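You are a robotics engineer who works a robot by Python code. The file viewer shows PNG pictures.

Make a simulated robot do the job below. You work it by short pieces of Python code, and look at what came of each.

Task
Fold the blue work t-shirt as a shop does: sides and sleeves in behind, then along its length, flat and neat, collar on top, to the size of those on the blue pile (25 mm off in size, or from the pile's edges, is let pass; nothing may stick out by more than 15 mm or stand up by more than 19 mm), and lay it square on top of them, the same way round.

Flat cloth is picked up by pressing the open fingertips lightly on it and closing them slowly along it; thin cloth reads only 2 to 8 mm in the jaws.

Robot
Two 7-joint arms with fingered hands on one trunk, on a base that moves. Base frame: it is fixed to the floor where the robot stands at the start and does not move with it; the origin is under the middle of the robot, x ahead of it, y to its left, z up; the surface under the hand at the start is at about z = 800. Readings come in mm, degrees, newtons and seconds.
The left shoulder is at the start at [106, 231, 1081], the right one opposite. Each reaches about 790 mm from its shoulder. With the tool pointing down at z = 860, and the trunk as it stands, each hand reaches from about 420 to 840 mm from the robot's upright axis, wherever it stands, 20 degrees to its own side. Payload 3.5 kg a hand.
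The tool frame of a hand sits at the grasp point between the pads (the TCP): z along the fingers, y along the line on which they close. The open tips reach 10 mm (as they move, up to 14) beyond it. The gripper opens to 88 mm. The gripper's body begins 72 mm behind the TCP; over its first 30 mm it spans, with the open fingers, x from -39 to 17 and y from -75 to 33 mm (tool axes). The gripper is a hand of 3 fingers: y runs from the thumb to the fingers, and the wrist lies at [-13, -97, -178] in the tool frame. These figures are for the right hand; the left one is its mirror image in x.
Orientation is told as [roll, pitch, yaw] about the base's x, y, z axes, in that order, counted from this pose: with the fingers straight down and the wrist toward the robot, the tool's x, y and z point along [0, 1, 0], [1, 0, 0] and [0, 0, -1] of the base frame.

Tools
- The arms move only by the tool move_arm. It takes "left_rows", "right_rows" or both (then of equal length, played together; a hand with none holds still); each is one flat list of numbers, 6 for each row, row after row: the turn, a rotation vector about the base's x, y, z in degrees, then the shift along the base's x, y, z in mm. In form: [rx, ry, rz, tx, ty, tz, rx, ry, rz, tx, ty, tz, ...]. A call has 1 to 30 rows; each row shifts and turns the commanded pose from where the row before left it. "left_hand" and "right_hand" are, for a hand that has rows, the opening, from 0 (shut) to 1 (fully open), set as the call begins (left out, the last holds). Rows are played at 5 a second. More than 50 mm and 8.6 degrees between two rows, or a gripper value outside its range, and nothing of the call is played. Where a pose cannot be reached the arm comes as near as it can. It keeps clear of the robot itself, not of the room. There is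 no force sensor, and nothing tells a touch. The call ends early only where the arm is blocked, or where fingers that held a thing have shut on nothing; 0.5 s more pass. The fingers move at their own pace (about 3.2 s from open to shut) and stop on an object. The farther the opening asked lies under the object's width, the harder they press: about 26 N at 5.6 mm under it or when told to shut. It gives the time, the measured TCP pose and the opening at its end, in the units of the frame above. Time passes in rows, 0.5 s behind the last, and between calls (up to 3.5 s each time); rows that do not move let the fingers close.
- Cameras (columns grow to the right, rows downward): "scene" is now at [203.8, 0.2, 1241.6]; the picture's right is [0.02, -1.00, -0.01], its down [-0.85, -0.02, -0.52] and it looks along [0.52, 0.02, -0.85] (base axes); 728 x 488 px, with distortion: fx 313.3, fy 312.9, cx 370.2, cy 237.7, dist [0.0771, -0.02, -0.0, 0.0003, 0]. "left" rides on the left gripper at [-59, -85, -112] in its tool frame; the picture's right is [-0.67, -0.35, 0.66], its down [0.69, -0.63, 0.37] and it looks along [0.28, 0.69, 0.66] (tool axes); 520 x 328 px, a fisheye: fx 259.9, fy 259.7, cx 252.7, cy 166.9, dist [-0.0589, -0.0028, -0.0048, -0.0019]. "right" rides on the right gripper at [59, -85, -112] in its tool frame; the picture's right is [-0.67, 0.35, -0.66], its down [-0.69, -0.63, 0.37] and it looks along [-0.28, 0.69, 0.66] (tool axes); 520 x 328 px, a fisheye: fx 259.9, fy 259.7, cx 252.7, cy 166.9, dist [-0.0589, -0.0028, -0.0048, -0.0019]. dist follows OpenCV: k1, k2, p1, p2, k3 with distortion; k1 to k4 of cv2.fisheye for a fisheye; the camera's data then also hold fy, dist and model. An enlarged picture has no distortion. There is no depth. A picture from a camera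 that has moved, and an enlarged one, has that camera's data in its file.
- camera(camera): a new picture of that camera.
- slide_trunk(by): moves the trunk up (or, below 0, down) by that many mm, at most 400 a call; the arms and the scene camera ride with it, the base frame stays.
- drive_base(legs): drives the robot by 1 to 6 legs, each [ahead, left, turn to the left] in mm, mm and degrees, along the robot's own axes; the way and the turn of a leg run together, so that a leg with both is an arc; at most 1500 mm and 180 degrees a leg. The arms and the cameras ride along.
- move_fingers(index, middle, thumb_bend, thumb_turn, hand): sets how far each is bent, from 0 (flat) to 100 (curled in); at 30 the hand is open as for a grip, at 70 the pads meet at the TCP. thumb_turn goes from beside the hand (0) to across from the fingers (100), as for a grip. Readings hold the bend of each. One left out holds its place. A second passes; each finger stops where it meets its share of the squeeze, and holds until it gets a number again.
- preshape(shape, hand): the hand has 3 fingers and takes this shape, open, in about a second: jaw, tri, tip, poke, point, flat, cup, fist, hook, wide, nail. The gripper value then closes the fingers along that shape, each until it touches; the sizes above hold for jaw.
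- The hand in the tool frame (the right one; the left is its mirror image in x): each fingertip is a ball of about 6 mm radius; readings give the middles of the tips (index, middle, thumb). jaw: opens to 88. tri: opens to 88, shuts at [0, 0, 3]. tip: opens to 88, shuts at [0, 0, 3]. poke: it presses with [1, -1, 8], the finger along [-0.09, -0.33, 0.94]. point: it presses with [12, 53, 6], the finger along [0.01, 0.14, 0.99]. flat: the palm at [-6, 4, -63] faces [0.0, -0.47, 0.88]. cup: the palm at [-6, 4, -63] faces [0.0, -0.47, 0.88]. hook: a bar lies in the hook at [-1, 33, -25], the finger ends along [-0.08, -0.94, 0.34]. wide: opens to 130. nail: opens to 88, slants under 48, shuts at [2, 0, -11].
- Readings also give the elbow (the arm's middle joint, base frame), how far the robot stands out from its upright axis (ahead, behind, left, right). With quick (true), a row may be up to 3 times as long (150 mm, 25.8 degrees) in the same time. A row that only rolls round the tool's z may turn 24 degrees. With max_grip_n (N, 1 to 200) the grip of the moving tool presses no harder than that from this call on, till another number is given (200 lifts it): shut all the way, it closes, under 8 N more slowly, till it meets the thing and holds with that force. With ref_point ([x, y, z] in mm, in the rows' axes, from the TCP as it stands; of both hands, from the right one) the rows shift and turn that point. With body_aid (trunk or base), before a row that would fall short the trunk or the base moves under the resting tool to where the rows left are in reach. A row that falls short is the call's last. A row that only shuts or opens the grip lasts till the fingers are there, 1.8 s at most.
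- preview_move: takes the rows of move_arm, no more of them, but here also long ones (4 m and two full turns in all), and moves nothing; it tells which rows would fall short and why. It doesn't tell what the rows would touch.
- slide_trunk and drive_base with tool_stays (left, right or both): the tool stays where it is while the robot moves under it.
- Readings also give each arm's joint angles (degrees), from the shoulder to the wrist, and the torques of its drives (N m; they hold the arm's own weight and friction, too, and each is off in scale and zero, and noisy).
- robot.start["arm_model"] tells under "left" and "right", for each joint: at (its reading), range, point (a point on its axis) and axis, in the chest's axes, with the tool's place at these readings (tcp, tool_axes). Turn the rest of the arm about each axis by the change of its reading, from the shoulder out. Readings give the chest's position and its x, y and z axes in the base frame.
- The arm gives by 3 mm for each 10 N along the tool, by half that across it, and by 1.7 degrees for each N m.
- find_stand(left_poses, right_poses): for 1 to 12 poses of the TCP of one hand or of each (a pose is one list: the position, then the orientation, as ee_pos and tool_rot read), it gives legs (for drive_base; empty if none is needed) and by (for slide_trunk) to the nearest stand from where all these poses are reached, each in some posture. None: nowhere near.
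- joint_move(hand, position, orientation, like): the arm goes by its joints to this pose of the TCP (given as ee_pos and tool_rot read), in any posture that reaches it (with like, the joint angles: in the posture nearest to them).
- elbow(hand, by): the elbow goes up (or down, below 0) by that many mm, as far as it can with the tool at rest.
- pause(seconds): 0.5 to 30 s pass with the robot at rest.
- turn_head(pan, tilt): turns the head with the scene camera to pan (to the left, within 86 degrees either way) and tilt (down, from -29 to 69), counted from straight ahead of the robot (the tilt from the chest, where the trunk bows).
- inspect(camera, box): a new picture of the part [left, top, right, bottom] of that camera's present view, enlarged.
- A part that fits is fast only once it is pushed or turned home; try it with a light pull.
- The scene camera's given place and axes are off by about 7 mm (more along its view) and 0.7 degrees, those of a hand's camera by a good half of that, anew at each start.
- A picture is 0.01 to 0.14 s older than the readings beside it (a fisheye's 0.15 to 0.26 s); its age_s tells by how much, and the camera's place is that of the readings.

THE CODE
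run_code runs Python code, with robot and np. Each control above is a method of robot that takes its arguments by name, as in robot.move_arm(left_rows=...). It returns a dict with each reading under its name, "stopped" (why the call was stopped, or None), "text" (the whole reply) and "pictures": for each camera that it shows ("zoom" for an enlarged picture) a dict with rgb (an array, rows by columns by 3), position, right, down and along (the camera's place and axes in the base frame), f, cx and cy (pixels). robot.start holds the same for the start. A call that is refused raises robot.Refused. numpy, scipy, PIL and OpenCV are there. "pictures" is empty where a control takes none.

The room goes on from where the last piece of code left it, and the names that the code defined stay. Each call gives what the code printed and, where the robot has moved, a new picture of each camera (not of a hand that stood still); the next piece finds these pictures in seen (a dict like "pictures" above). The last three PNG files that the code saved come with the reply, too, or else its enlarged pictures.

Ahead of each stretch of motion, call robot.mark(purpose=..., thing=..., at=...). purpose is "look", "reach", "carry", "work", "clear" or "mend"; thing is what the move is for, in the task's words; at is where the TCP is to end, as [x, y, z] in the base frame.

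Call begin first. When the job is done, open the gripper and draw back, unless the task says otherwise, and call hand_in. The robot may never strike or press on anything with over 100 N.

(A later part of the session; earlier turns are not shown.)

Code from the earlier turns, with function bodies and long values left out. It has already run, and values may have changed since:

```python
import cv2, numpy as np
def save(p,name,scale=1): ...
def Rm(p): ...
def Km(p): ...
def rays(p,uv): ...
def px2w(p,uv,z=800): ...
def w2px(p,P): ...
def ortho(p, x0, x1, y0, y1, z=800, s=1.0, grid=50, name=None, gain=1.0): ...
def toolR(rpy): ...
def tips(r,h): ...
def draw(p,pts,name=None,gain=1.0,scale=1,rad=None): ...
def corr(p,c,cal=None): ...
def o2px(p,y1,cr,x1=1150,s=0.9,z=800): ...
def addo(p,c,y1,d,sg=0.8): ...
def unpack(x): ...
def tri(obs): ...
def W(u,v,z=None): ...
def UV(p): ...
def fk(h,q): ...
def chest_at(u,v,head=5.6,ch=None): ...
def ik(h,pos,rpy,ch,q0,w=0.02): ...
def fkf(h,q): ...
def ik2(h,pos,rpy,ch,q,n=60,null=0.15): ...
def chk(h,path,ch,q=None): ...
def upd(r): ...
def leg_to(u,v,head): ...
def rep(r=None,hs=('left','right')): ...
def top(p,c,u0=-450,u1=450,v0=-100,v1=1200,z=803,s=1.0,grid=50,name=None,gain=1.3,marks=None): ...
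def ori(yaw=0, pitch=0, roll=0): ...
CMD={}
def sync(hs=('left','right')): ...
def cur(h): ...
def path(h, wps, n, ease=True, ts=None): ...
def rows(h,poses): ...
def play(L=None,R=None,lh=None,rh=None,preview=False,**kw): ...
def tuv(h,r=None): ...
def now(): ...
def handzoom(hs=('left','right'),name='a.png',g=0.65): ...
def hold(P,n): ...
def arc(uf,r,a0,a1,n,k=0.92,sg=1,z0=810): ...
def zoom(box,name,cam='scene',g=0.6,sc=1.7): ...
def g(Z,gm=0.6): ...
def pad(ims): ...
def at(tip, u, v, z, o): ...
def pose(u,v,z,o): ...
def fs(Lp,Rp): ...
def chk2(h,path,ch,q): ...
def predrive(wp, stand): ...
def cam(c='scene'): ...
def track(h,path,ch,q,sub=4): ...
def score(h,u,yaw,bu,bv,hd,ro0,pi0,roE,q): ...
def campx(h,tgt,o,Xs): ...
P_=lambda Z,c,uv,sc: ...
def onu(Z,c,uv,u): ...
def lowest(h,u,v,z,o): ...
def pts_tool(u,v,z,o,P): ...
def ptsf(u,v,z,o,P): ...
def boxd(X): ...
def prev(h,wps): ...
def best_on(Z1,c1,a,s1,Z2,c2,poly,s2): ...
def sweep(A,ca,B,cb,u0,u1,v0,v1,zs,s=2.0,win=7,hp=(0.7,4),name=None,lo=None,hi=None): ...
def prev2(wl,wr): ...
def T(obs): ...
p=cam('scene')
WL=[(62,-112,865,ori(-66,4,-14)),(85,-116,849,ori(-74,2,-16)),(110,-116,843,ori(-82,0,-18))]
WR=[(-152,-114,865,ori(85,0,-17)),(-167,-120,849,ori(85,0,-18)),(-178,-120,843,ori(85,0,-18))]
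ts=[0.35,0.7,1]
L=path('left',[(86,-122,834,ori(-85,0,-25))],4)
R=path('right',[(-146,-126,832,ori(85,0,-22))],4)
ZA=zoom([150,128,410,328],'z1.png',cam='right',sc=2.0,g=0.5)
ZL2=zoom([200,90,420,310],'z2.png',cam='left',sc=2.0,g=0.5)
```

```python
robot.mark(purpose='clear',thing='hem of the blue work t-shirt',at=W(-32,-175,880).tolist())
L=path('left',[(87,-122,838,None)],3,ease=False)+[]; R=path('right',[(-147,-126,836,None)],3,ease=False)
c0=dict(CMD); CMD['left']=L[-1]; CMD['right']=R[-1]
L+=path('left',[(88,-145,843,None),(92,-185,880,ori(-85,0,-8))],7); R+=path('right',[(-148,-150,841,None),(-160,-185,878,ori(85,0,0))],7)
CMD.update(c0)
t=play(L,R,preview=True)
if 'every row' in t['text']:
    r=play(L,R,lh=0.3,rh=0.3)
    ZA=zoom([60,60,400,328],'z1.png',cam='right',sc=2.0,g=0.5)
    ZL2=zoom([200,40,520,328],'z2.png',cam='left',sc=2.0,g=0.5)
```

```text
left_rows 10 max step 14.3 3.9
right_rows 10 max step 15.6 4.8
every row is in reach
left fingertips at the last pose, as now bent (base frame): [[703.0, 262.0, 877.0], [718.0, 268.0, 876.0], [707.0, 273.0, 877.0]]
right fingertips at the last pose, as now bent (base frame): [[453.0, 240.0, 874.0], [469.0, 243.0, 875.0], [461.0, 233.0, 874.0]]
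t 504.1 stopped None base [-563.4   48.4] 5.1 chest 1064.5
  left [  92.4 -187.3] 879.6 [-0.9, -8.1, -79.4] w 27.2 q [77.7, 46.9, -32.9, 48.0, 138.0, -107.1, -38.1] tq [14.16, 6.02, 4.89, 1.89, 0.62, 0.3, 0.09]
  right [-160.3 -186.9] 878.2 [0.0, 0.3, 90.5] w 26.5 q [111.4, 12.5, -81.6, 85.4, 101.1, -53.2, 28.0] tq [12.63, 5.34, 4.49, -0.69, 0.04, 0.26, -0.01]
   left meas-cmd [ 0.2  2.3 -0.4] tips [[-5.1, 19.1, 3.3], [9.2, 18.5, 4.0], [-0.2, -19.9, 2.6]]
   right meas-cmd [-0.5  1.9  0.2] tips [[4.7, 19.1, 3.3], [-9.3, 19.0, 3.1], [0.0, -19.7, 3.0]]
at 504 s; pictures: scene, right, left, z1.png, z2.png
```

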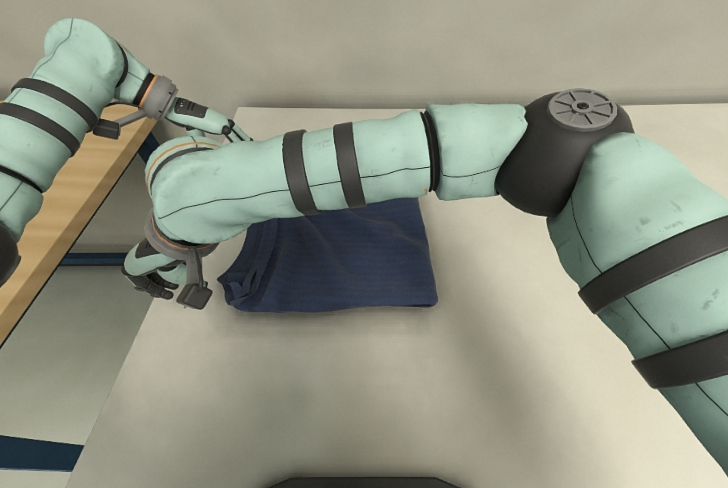

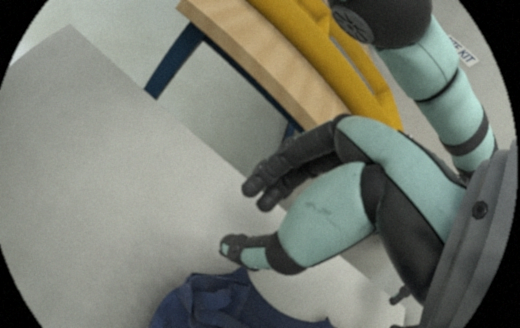

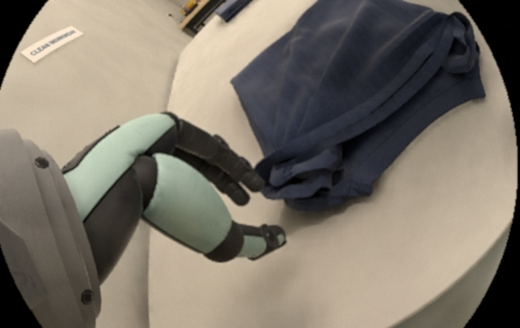

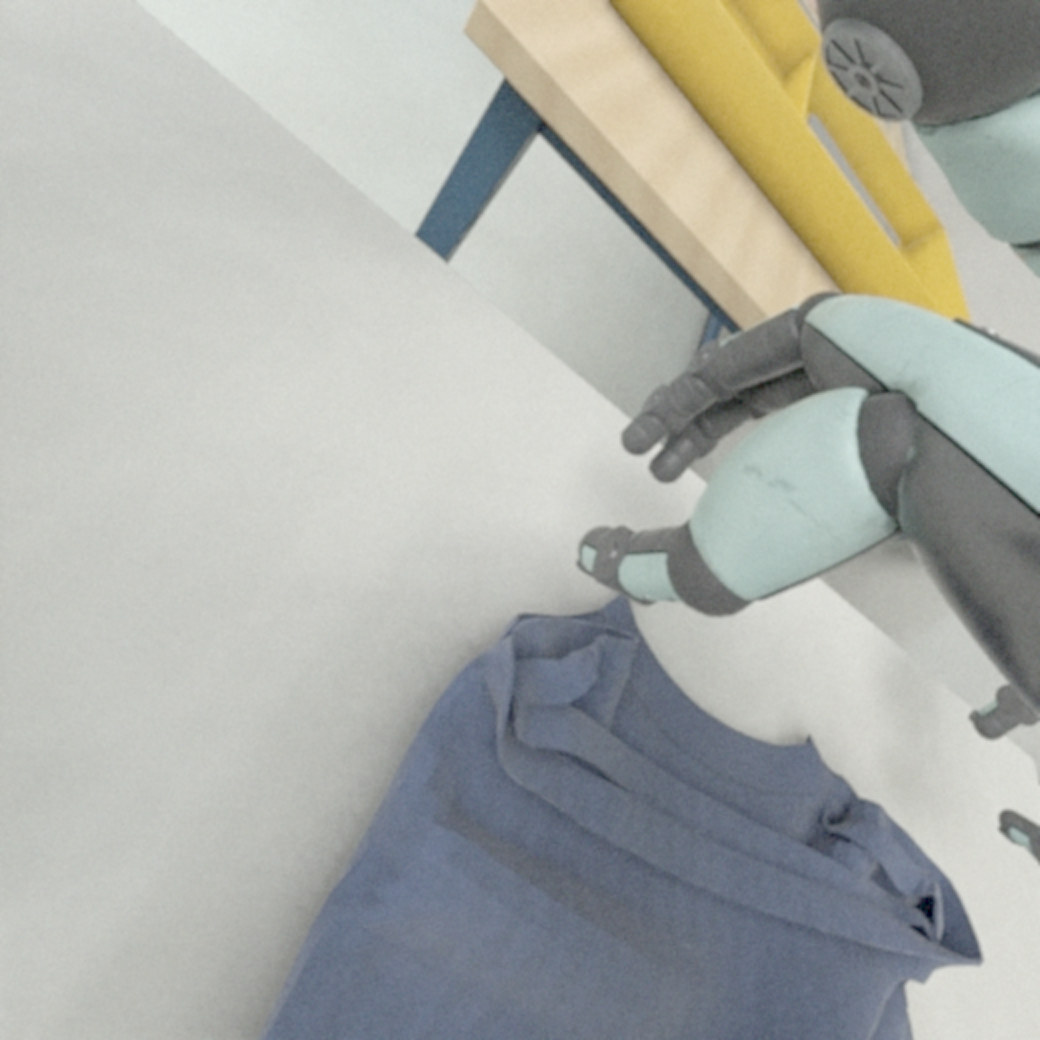

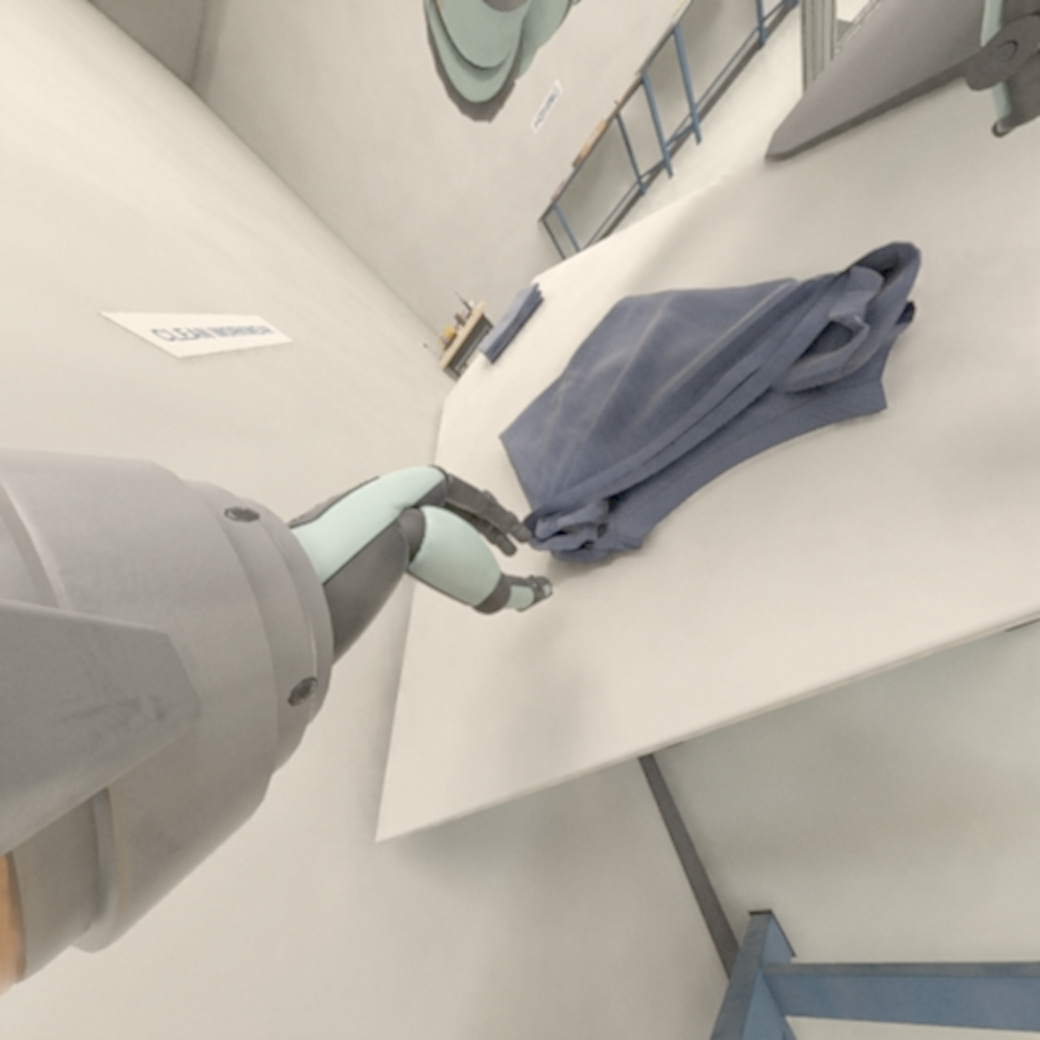

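```python
ZL2=zoom([245,110,385,230],'z2.png',cam='left',sc=2.3,g=0.5)
ZL3=zoom([385,0,505,120],'z1.png',cam='left',sc=2.3,g=0.5)
ZS=zoom([205,225,325,320],'z3.png',sc=2.0,g=0.5)
```

```text
at 504 s; pictures: z2.png, z1.png, z3.png
```

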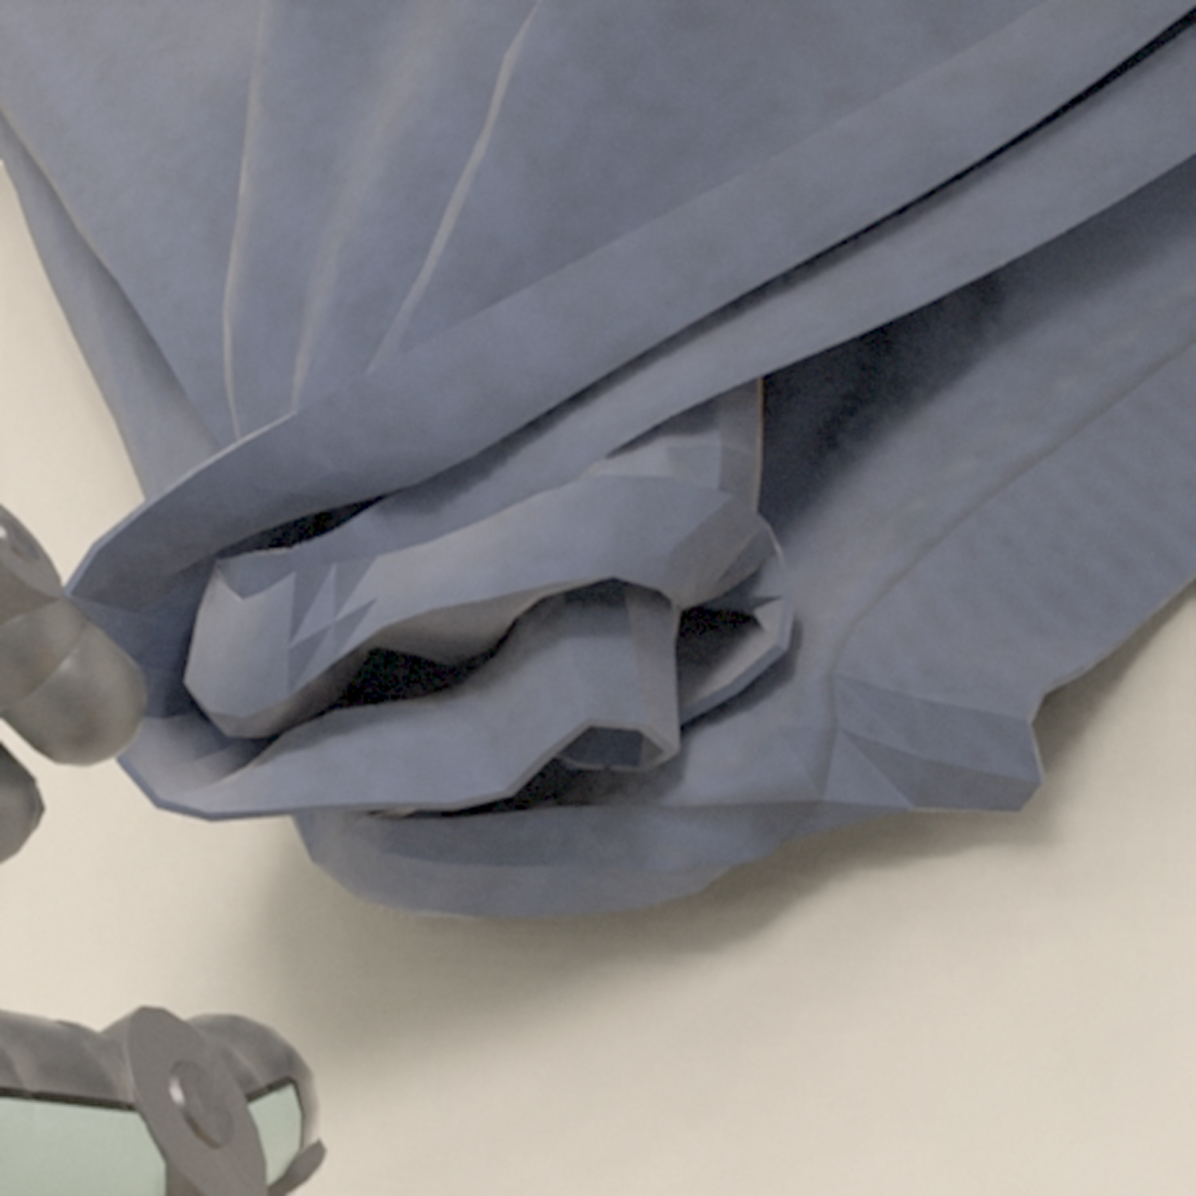

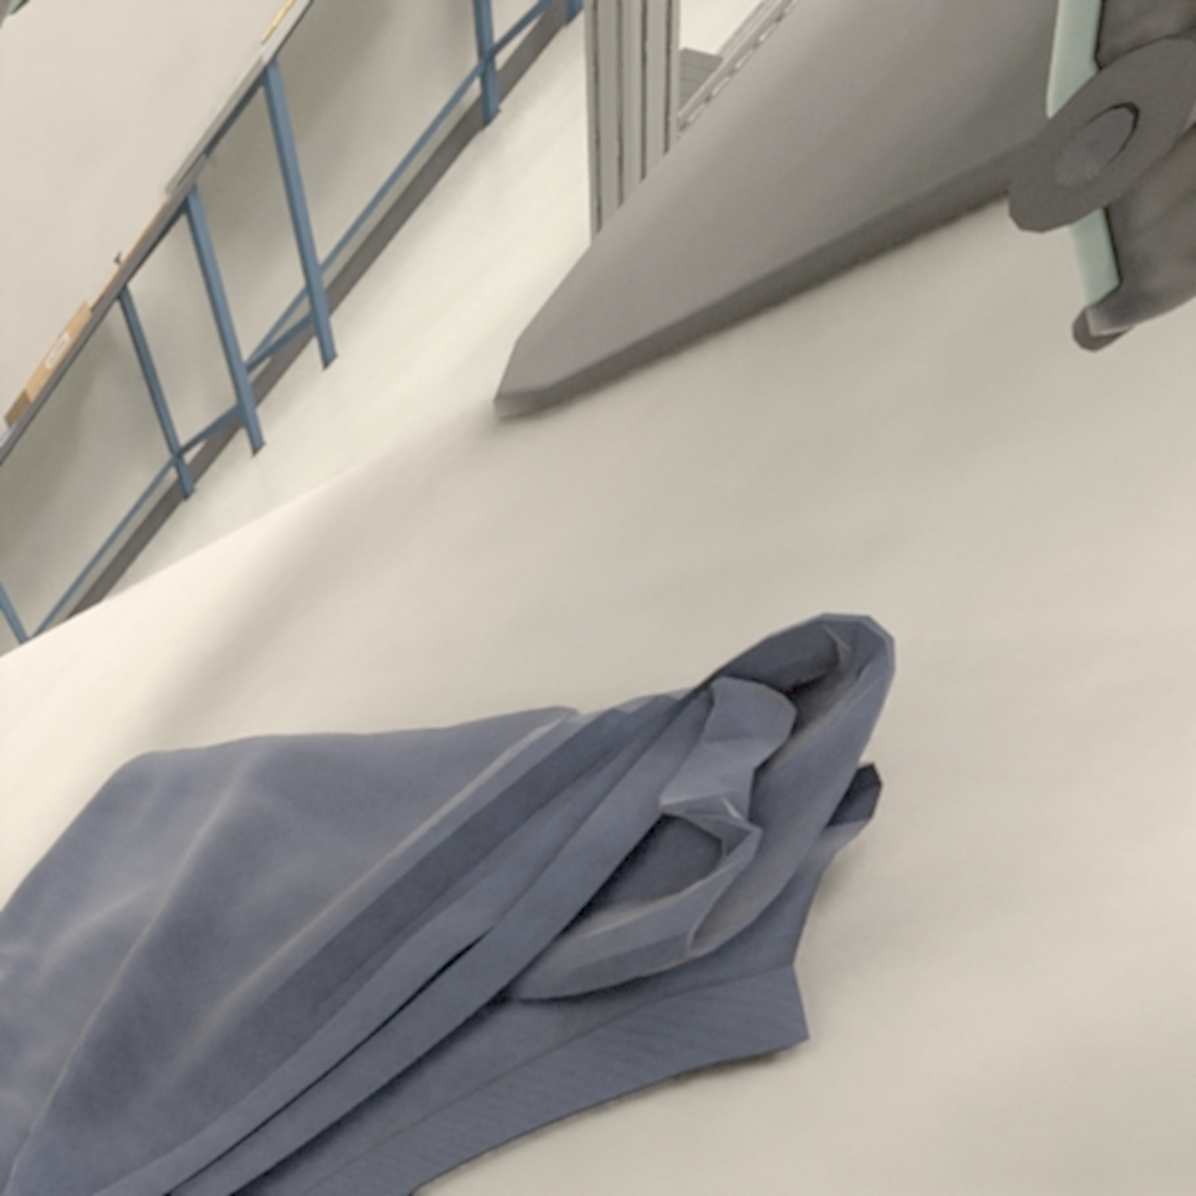

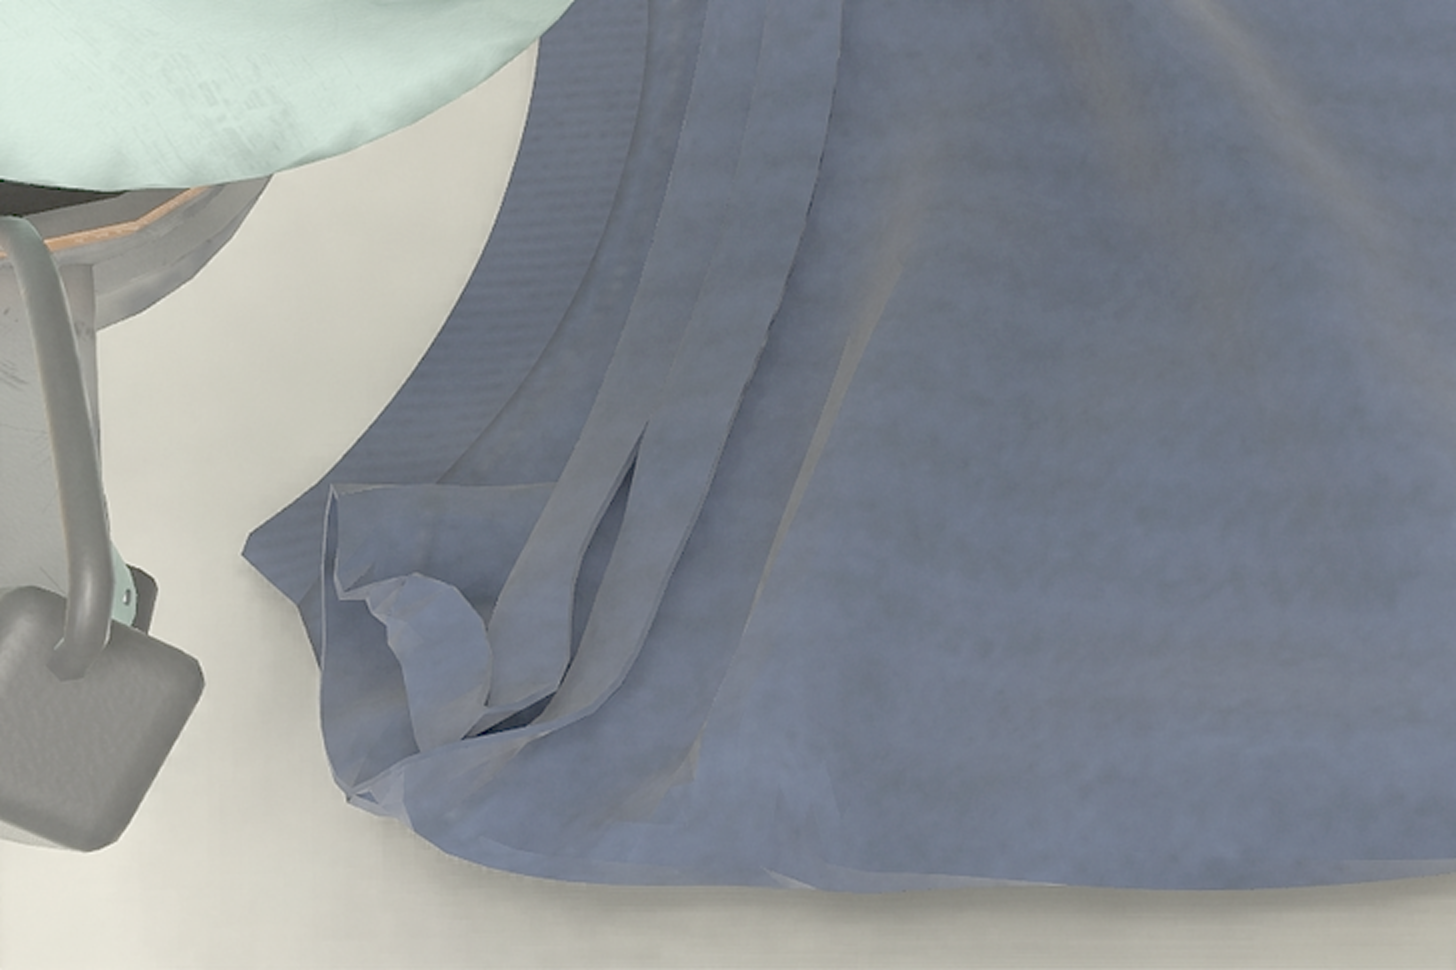

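```python
Ps=cam('scene'); Pl=cam('left'); Pr=cam('right')
save(255*(Ps['rgb']/255.)**0.7,'a.png',1.8)
save(255*(Pl['rgb']/255.)**0.7,'b.png',2.4)
save(255*(Pr['rgb']/255.)**0.7,'c.png',2.4)
rep()
```

```text
t 504.1 stopped None base [-563.4   48.4] 5.1 chest 1064.5
  left [  92.4 -187.3] 879.6 [-0.9, -8.1, -79.4] w 27.2 q [77.7, 46.9, -32.9, 48.0, 138.0, -107.1, -38.1] tq [14.16, 6.02, 4.89, 1.89, 0.62, 0.3, 0.09]
  right [-160.3 -186.9] 878.2 [0.0, 0.3, 90.5] w 26.5 q [111.4, 12.5, -81.6, 85.4, 101.1, -53.2, 28.0] tq [12.63, 5.34, 4.49, -0.69, 0.04, 0.26, -0.01]
at 504 s; pictures: a.png, b.png, c.png
```

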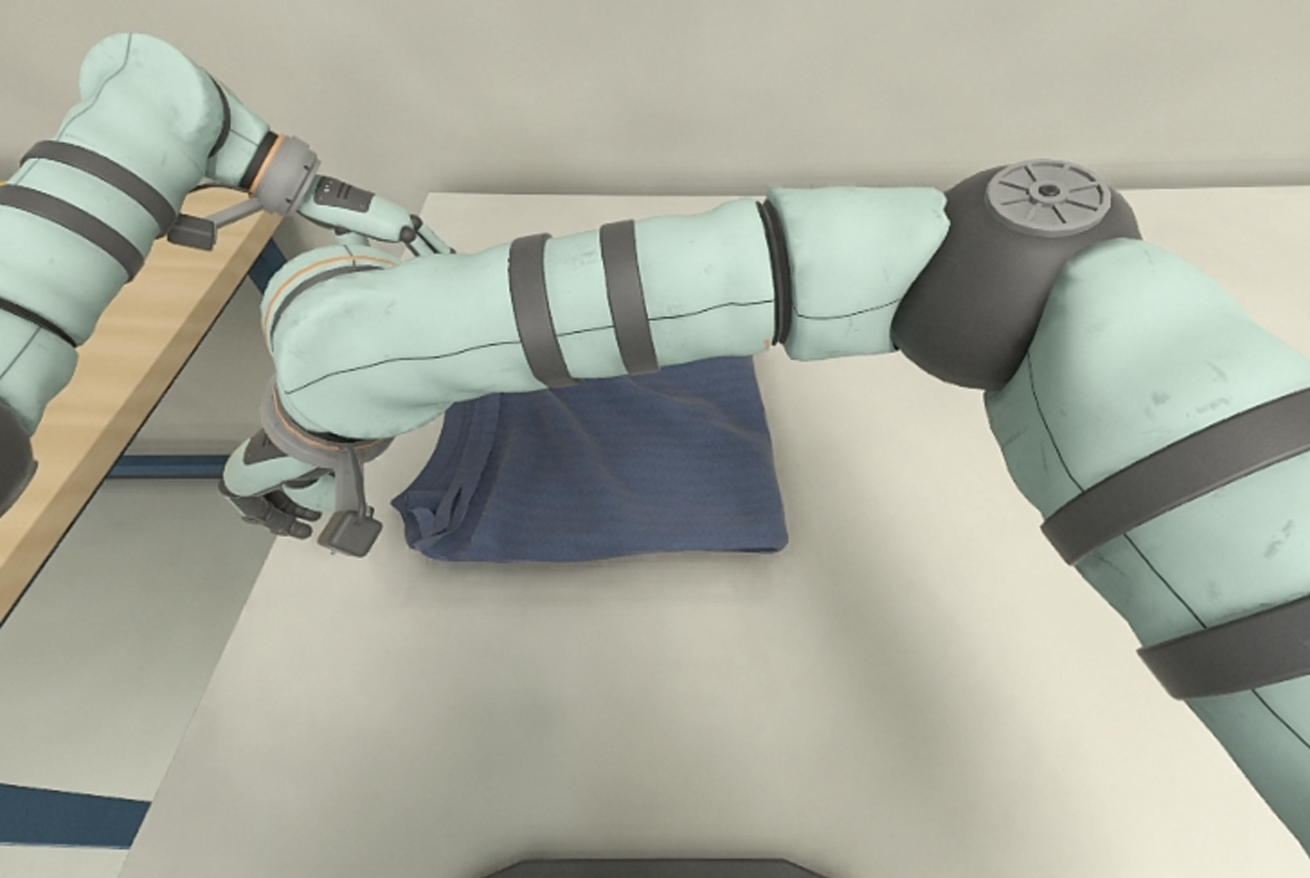

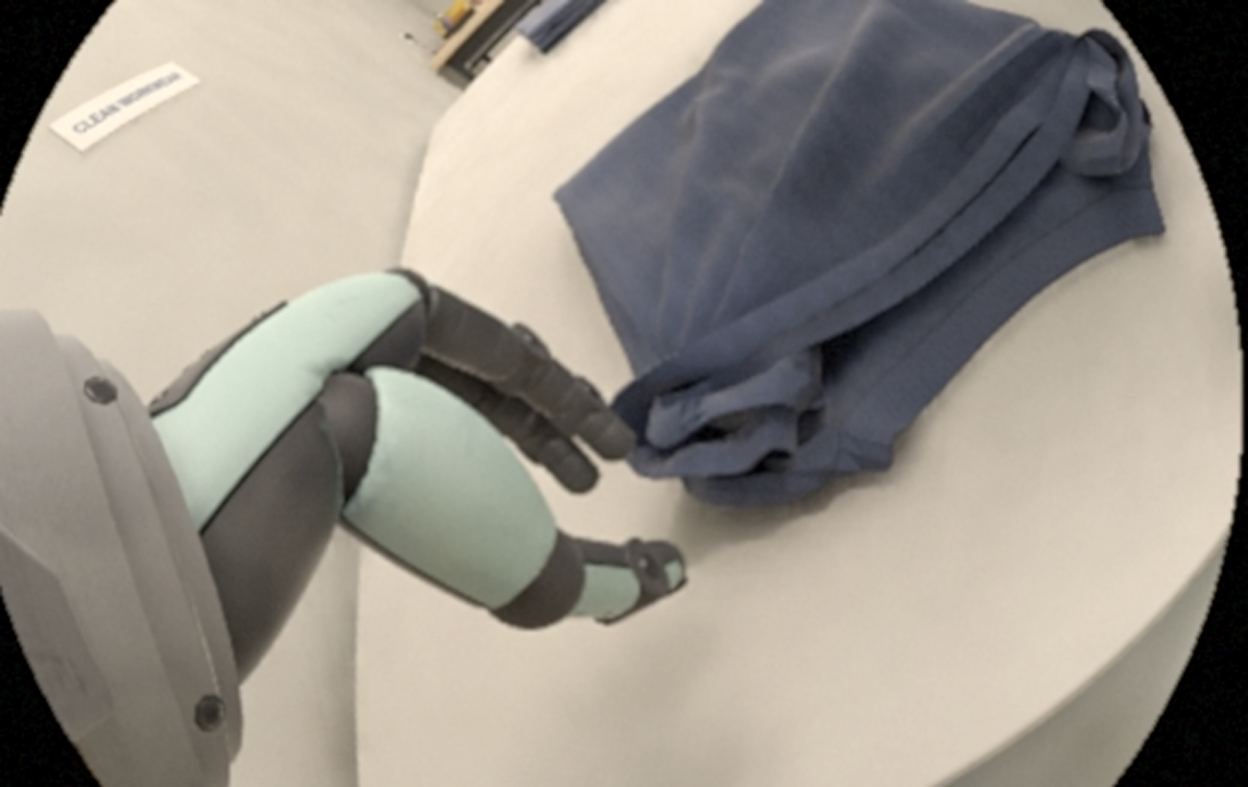

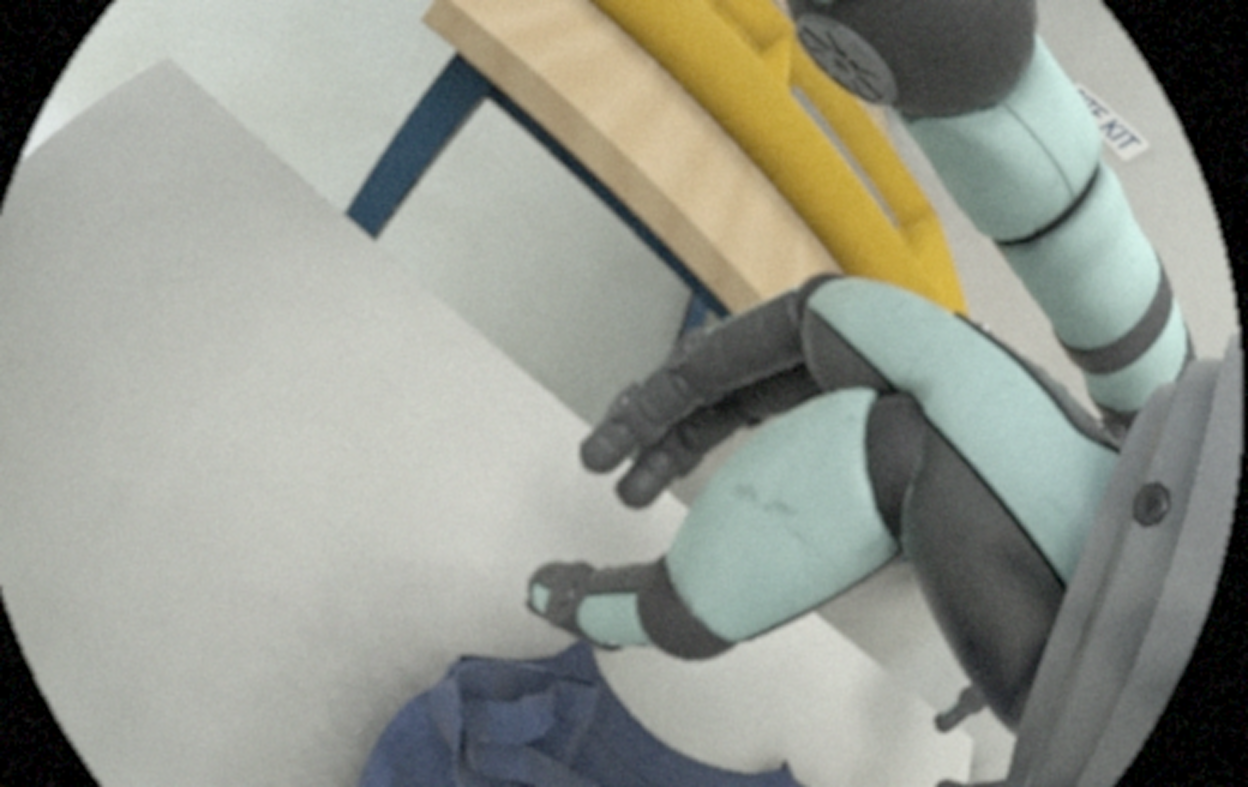

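```python
Z1=zoom([245,120,385,225],'a.png',cam='left',g=0.55,sc=2.2)
Z2=zoom([395,0,505,110],'b.png',cam='left',g=0.55,sc=2.2)
Z3=zoom([205,205,325,325],'c.png',cam='scene',g=0.55,sc=1.9)
print(Z1['rgb'].shape,Z2['rgb'].shape,Z3['rgb'].shape)
```

```text
(520, 520, 3) (520, 520, 3) (485, 728, 3)
at 504 s; pictures: a.png, b.png, c.png
```

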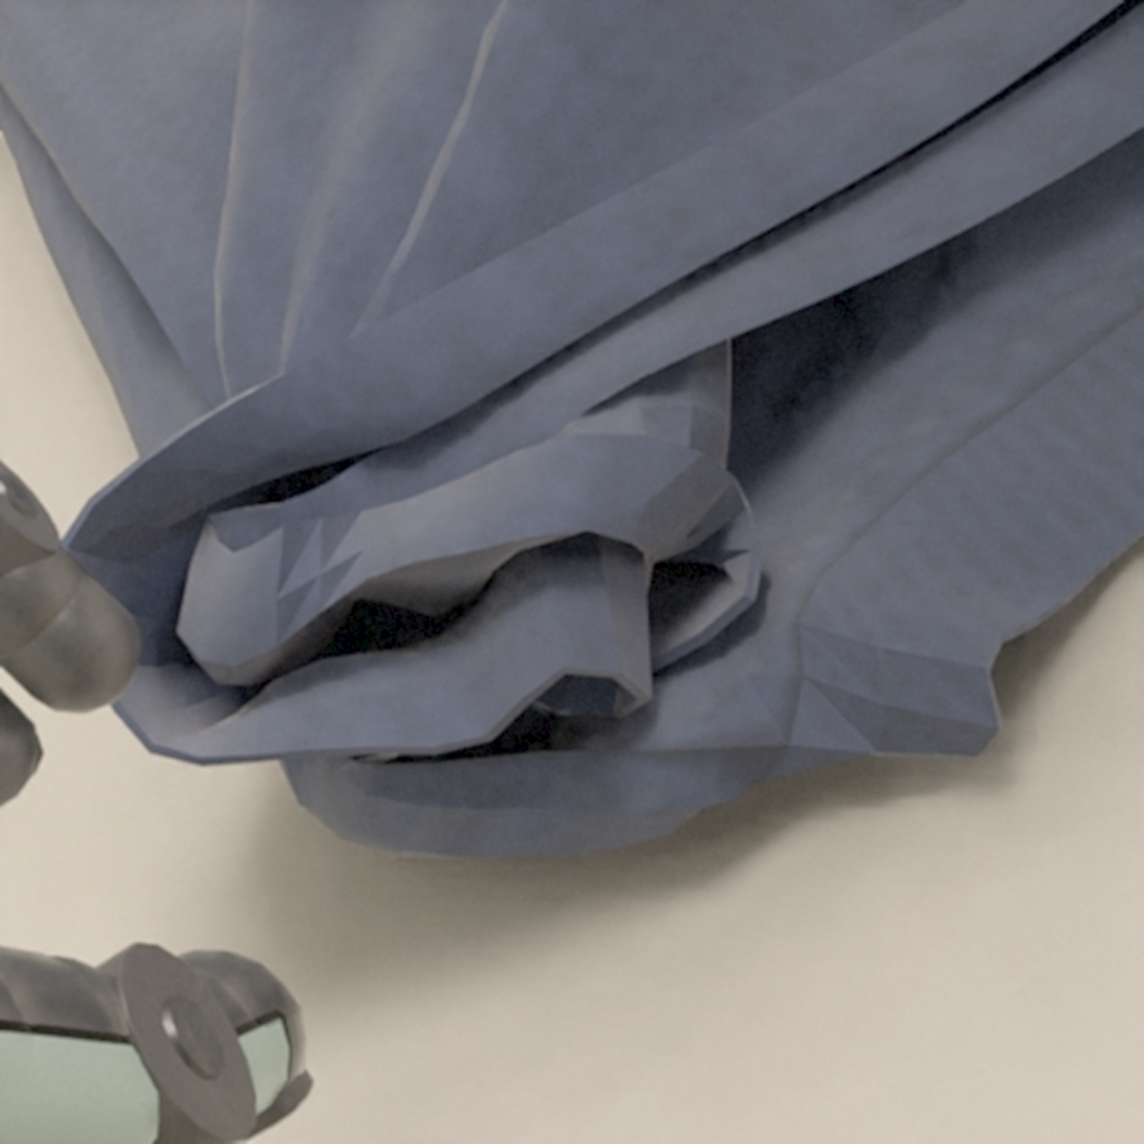

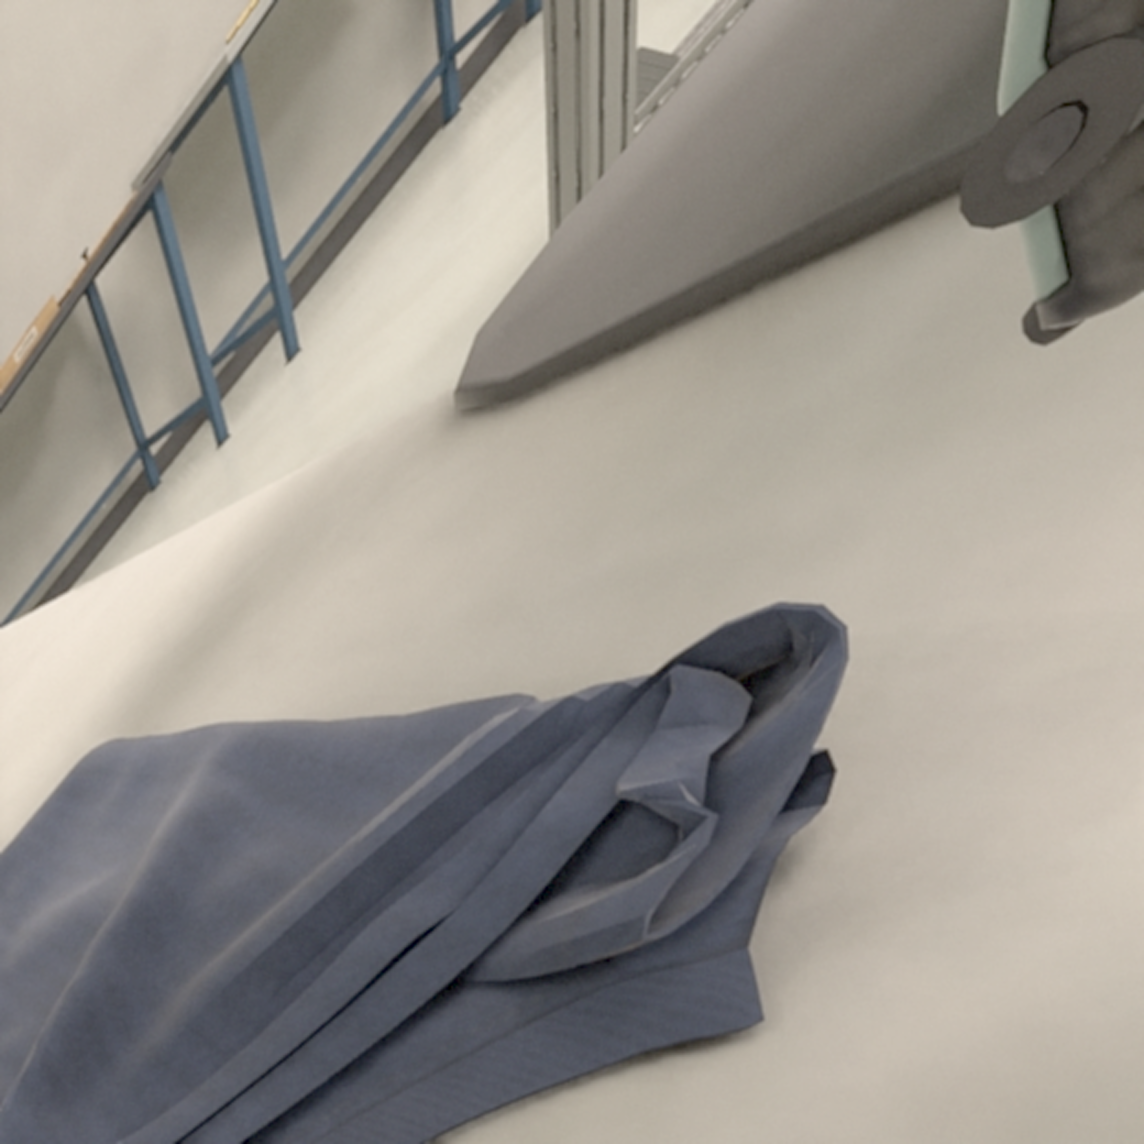

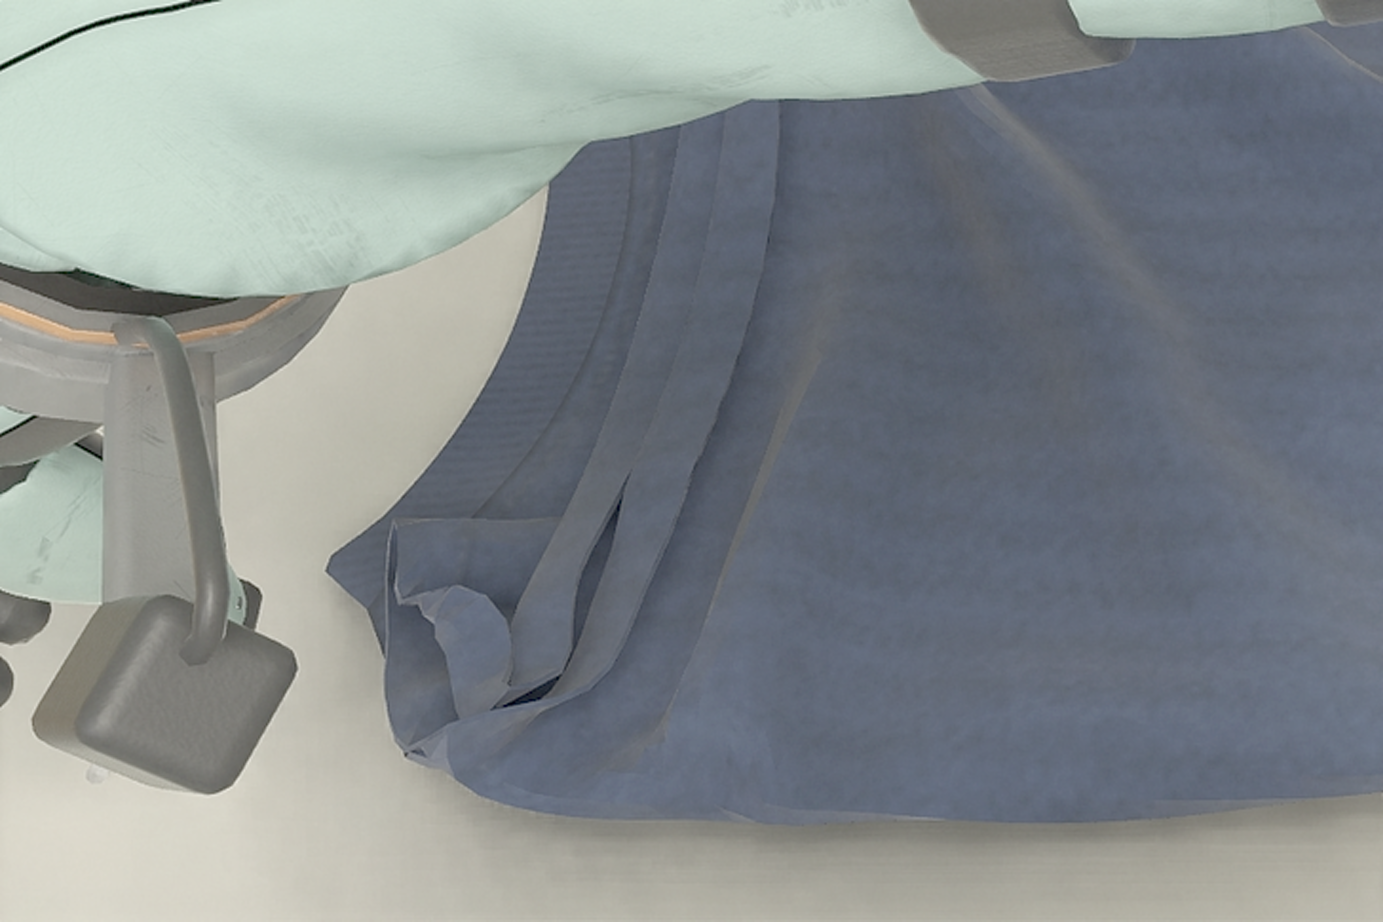

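```python
Z4=zoom([222,262,312,322],'a.png',cam='scene',g=0.5,sc=1.9)
Z5=zoom([350,20,470,140],'b.png',cam='left',g=0.5,sc=2.2)
Z6=zoom([150,258,280,328],'c.png',cam='right',g=0.5,sc=2.2)
```

```text
at 504 s; pictures: a.png, b.png, c.png
```

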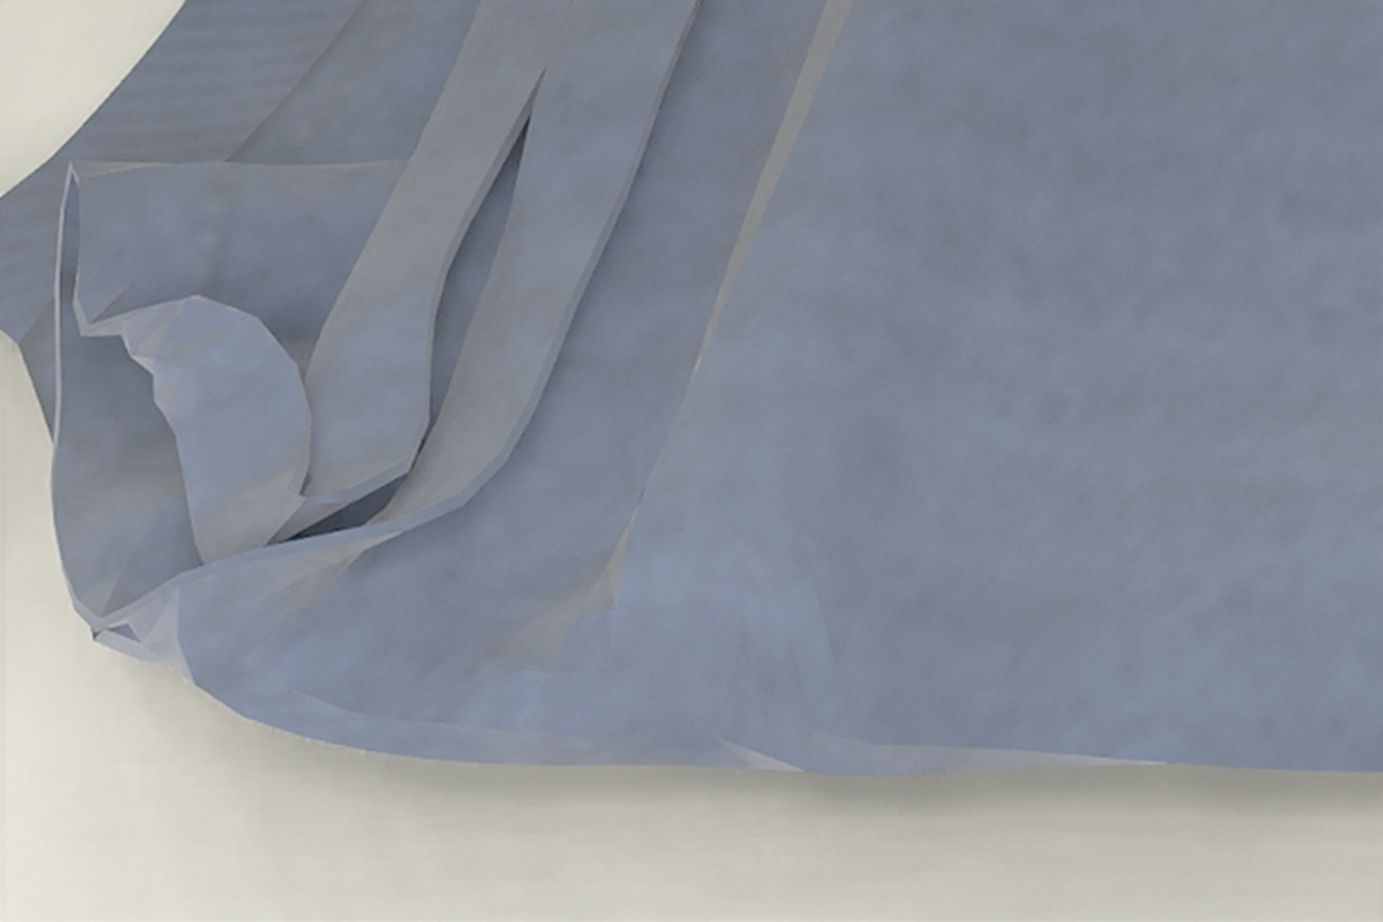

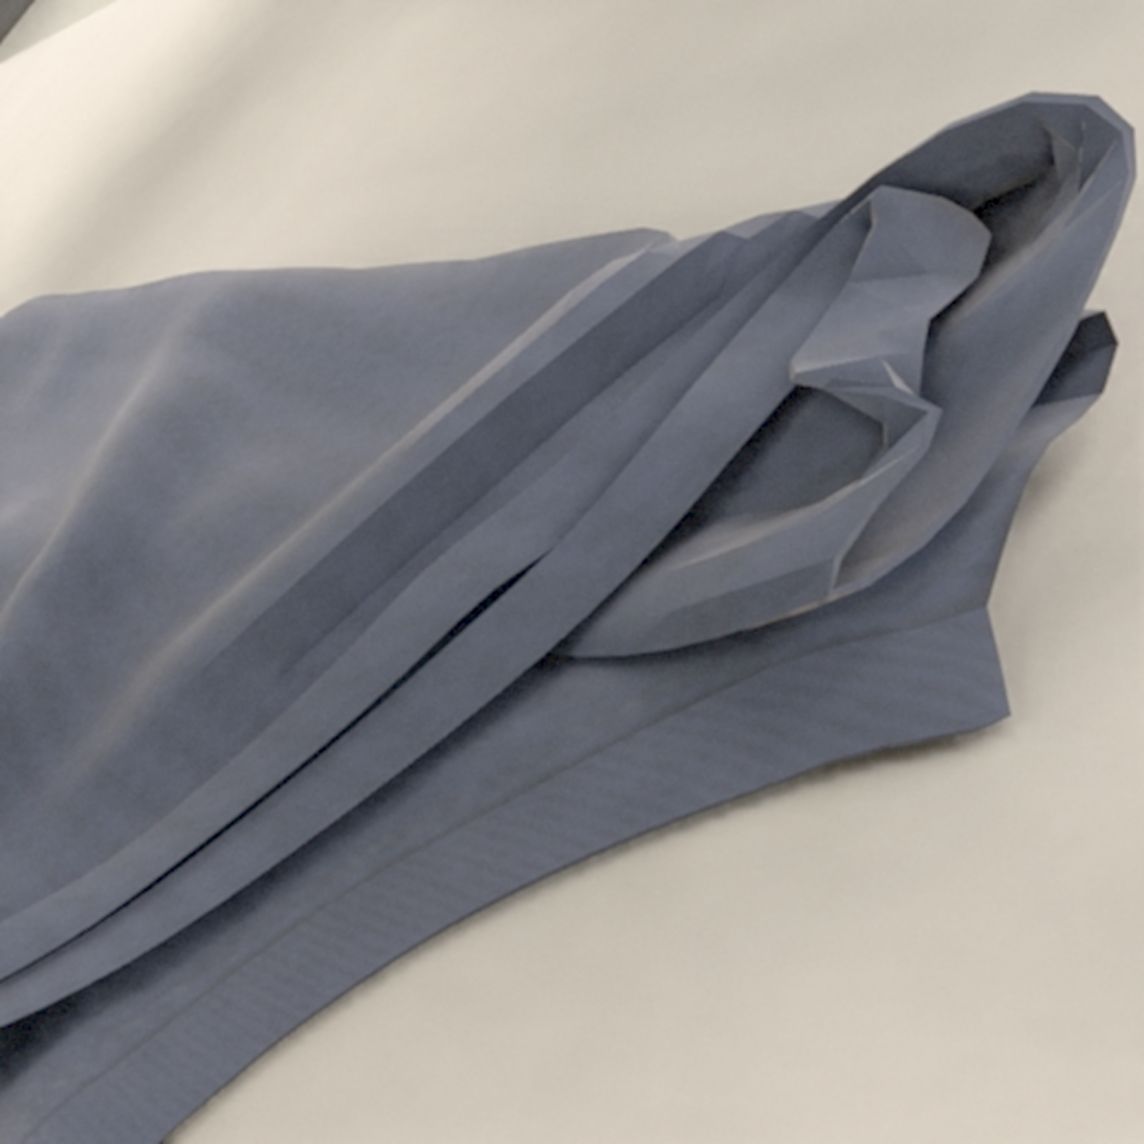

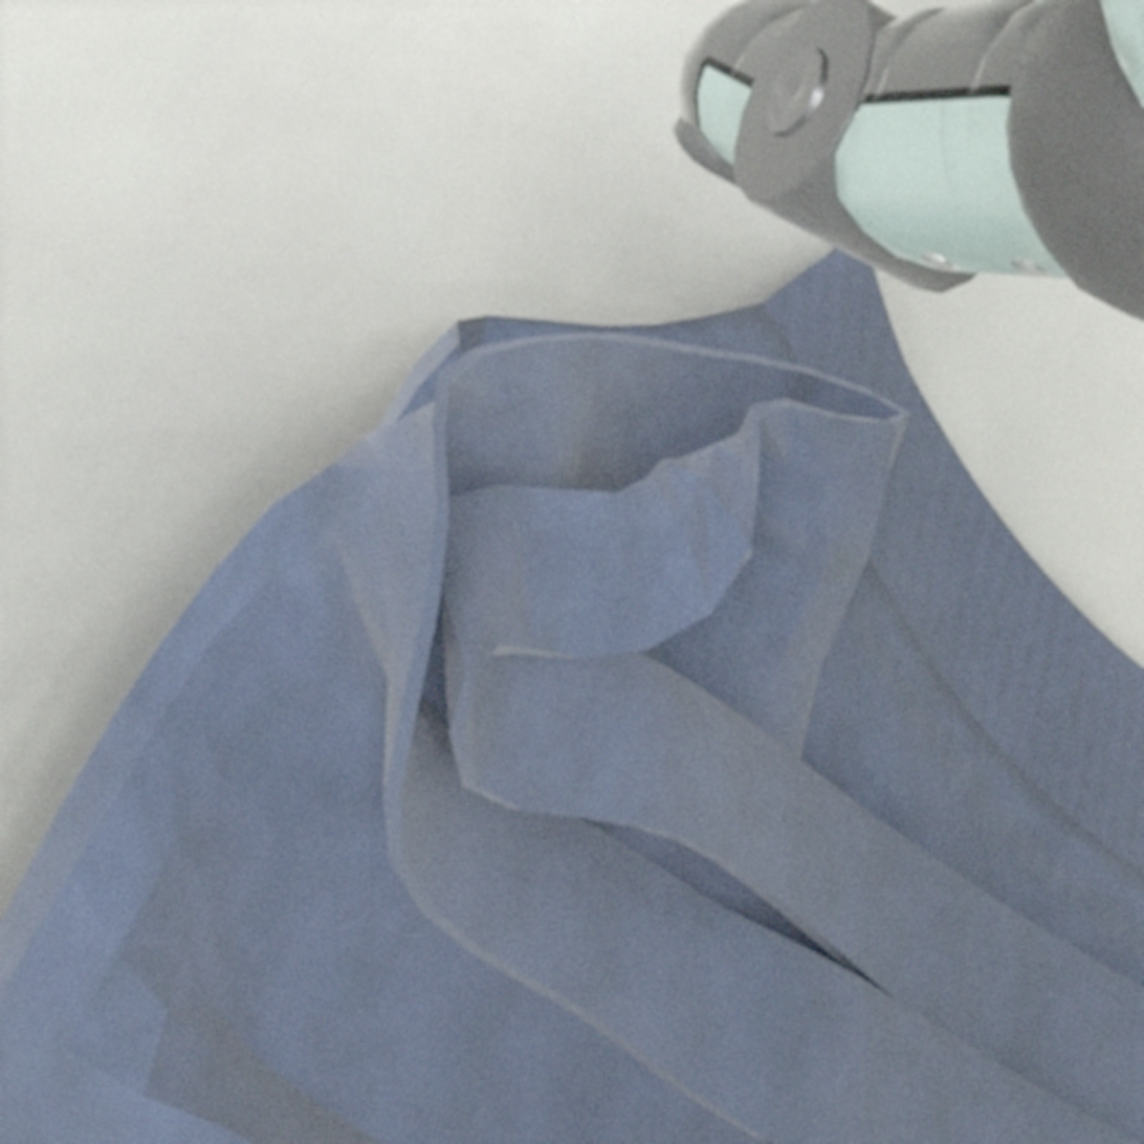

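```python
a=lambda uv:P_(Z4,'scene',uv,1.9); b=lambda uv:P_(Z5,'left',uv,2.2); c=lambda uv:P_(Z6,'right',uv,2.2)
print('seam'); T([a((73,165)),b((835,592)),c((903,412))])
print('crease end'); T([a((100,625)),c((445,360))]); T([a((100,625)),b((1125,130)),c((445,360))])
print('inner tab'); T([a((195,297)),b((793,375)),c((750,552))])
print('inner corner'); T([a((410,468)),c((468,785))]); T([a((300,497)),b((875,195)),c((497,652))])
print('shoulder'); T([a((93,637)),b((1105,313)),c((460,322))])
print('outer band'); T([a((505,465)),c((400,870))])
print('slit end'); T([a((545,70)),c((885,992))])
print('collar seam'); T([a((20,342)),b((987,607)),c((765,303))])
```

```text
seam
[ -99.6 -171.3] 822.0 [0.5, 1.0, 1.5]
crease end
[-151.3 -155. ] 821.3 [0.5, 0.5]
[-157.4 -149. ] 835.6 [0.7, 1.9, 2.4]
inner tab
[-121.7 -147.6] 835.7 [1.0, 3.6, 2.7]
inner corner
[-136.3 -126.9] 825.9 [0.1, 0.1]
[-145.8 -131.7] 840.1 [1.1, 1.7, 2.2]
shoulder
[-149.6 -157.4] 817.4 [0.5, 2.3, 2.2]
outer band
[-133.  -120.7] 817.1 [1.3, 1.3]
slit end
[ -87.3 -125.3] 823.5 [1.8, 1.8]
collar seam
[-112.2 -178.5] 807.9 [0.5, 1.1, 1.5]
at 504 s; pictures: none, as the robot has not moved
```

```python
Zs=zoom([225,205,345,325],'c.png',cam='scene',g=0.55,sc=1.9)
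Zl=zoom([300,0,480,170],'b.png',cam='left',g=0.5,sc=2.2)
Zm,Q=sweep(Zs,'scene',Zl,'left',-170,20,-190,0,np.arange(800,842,1.0),name='a.png',win=5)
```

```text
at 504 s; pictures: c.png, b.png, a.png
```

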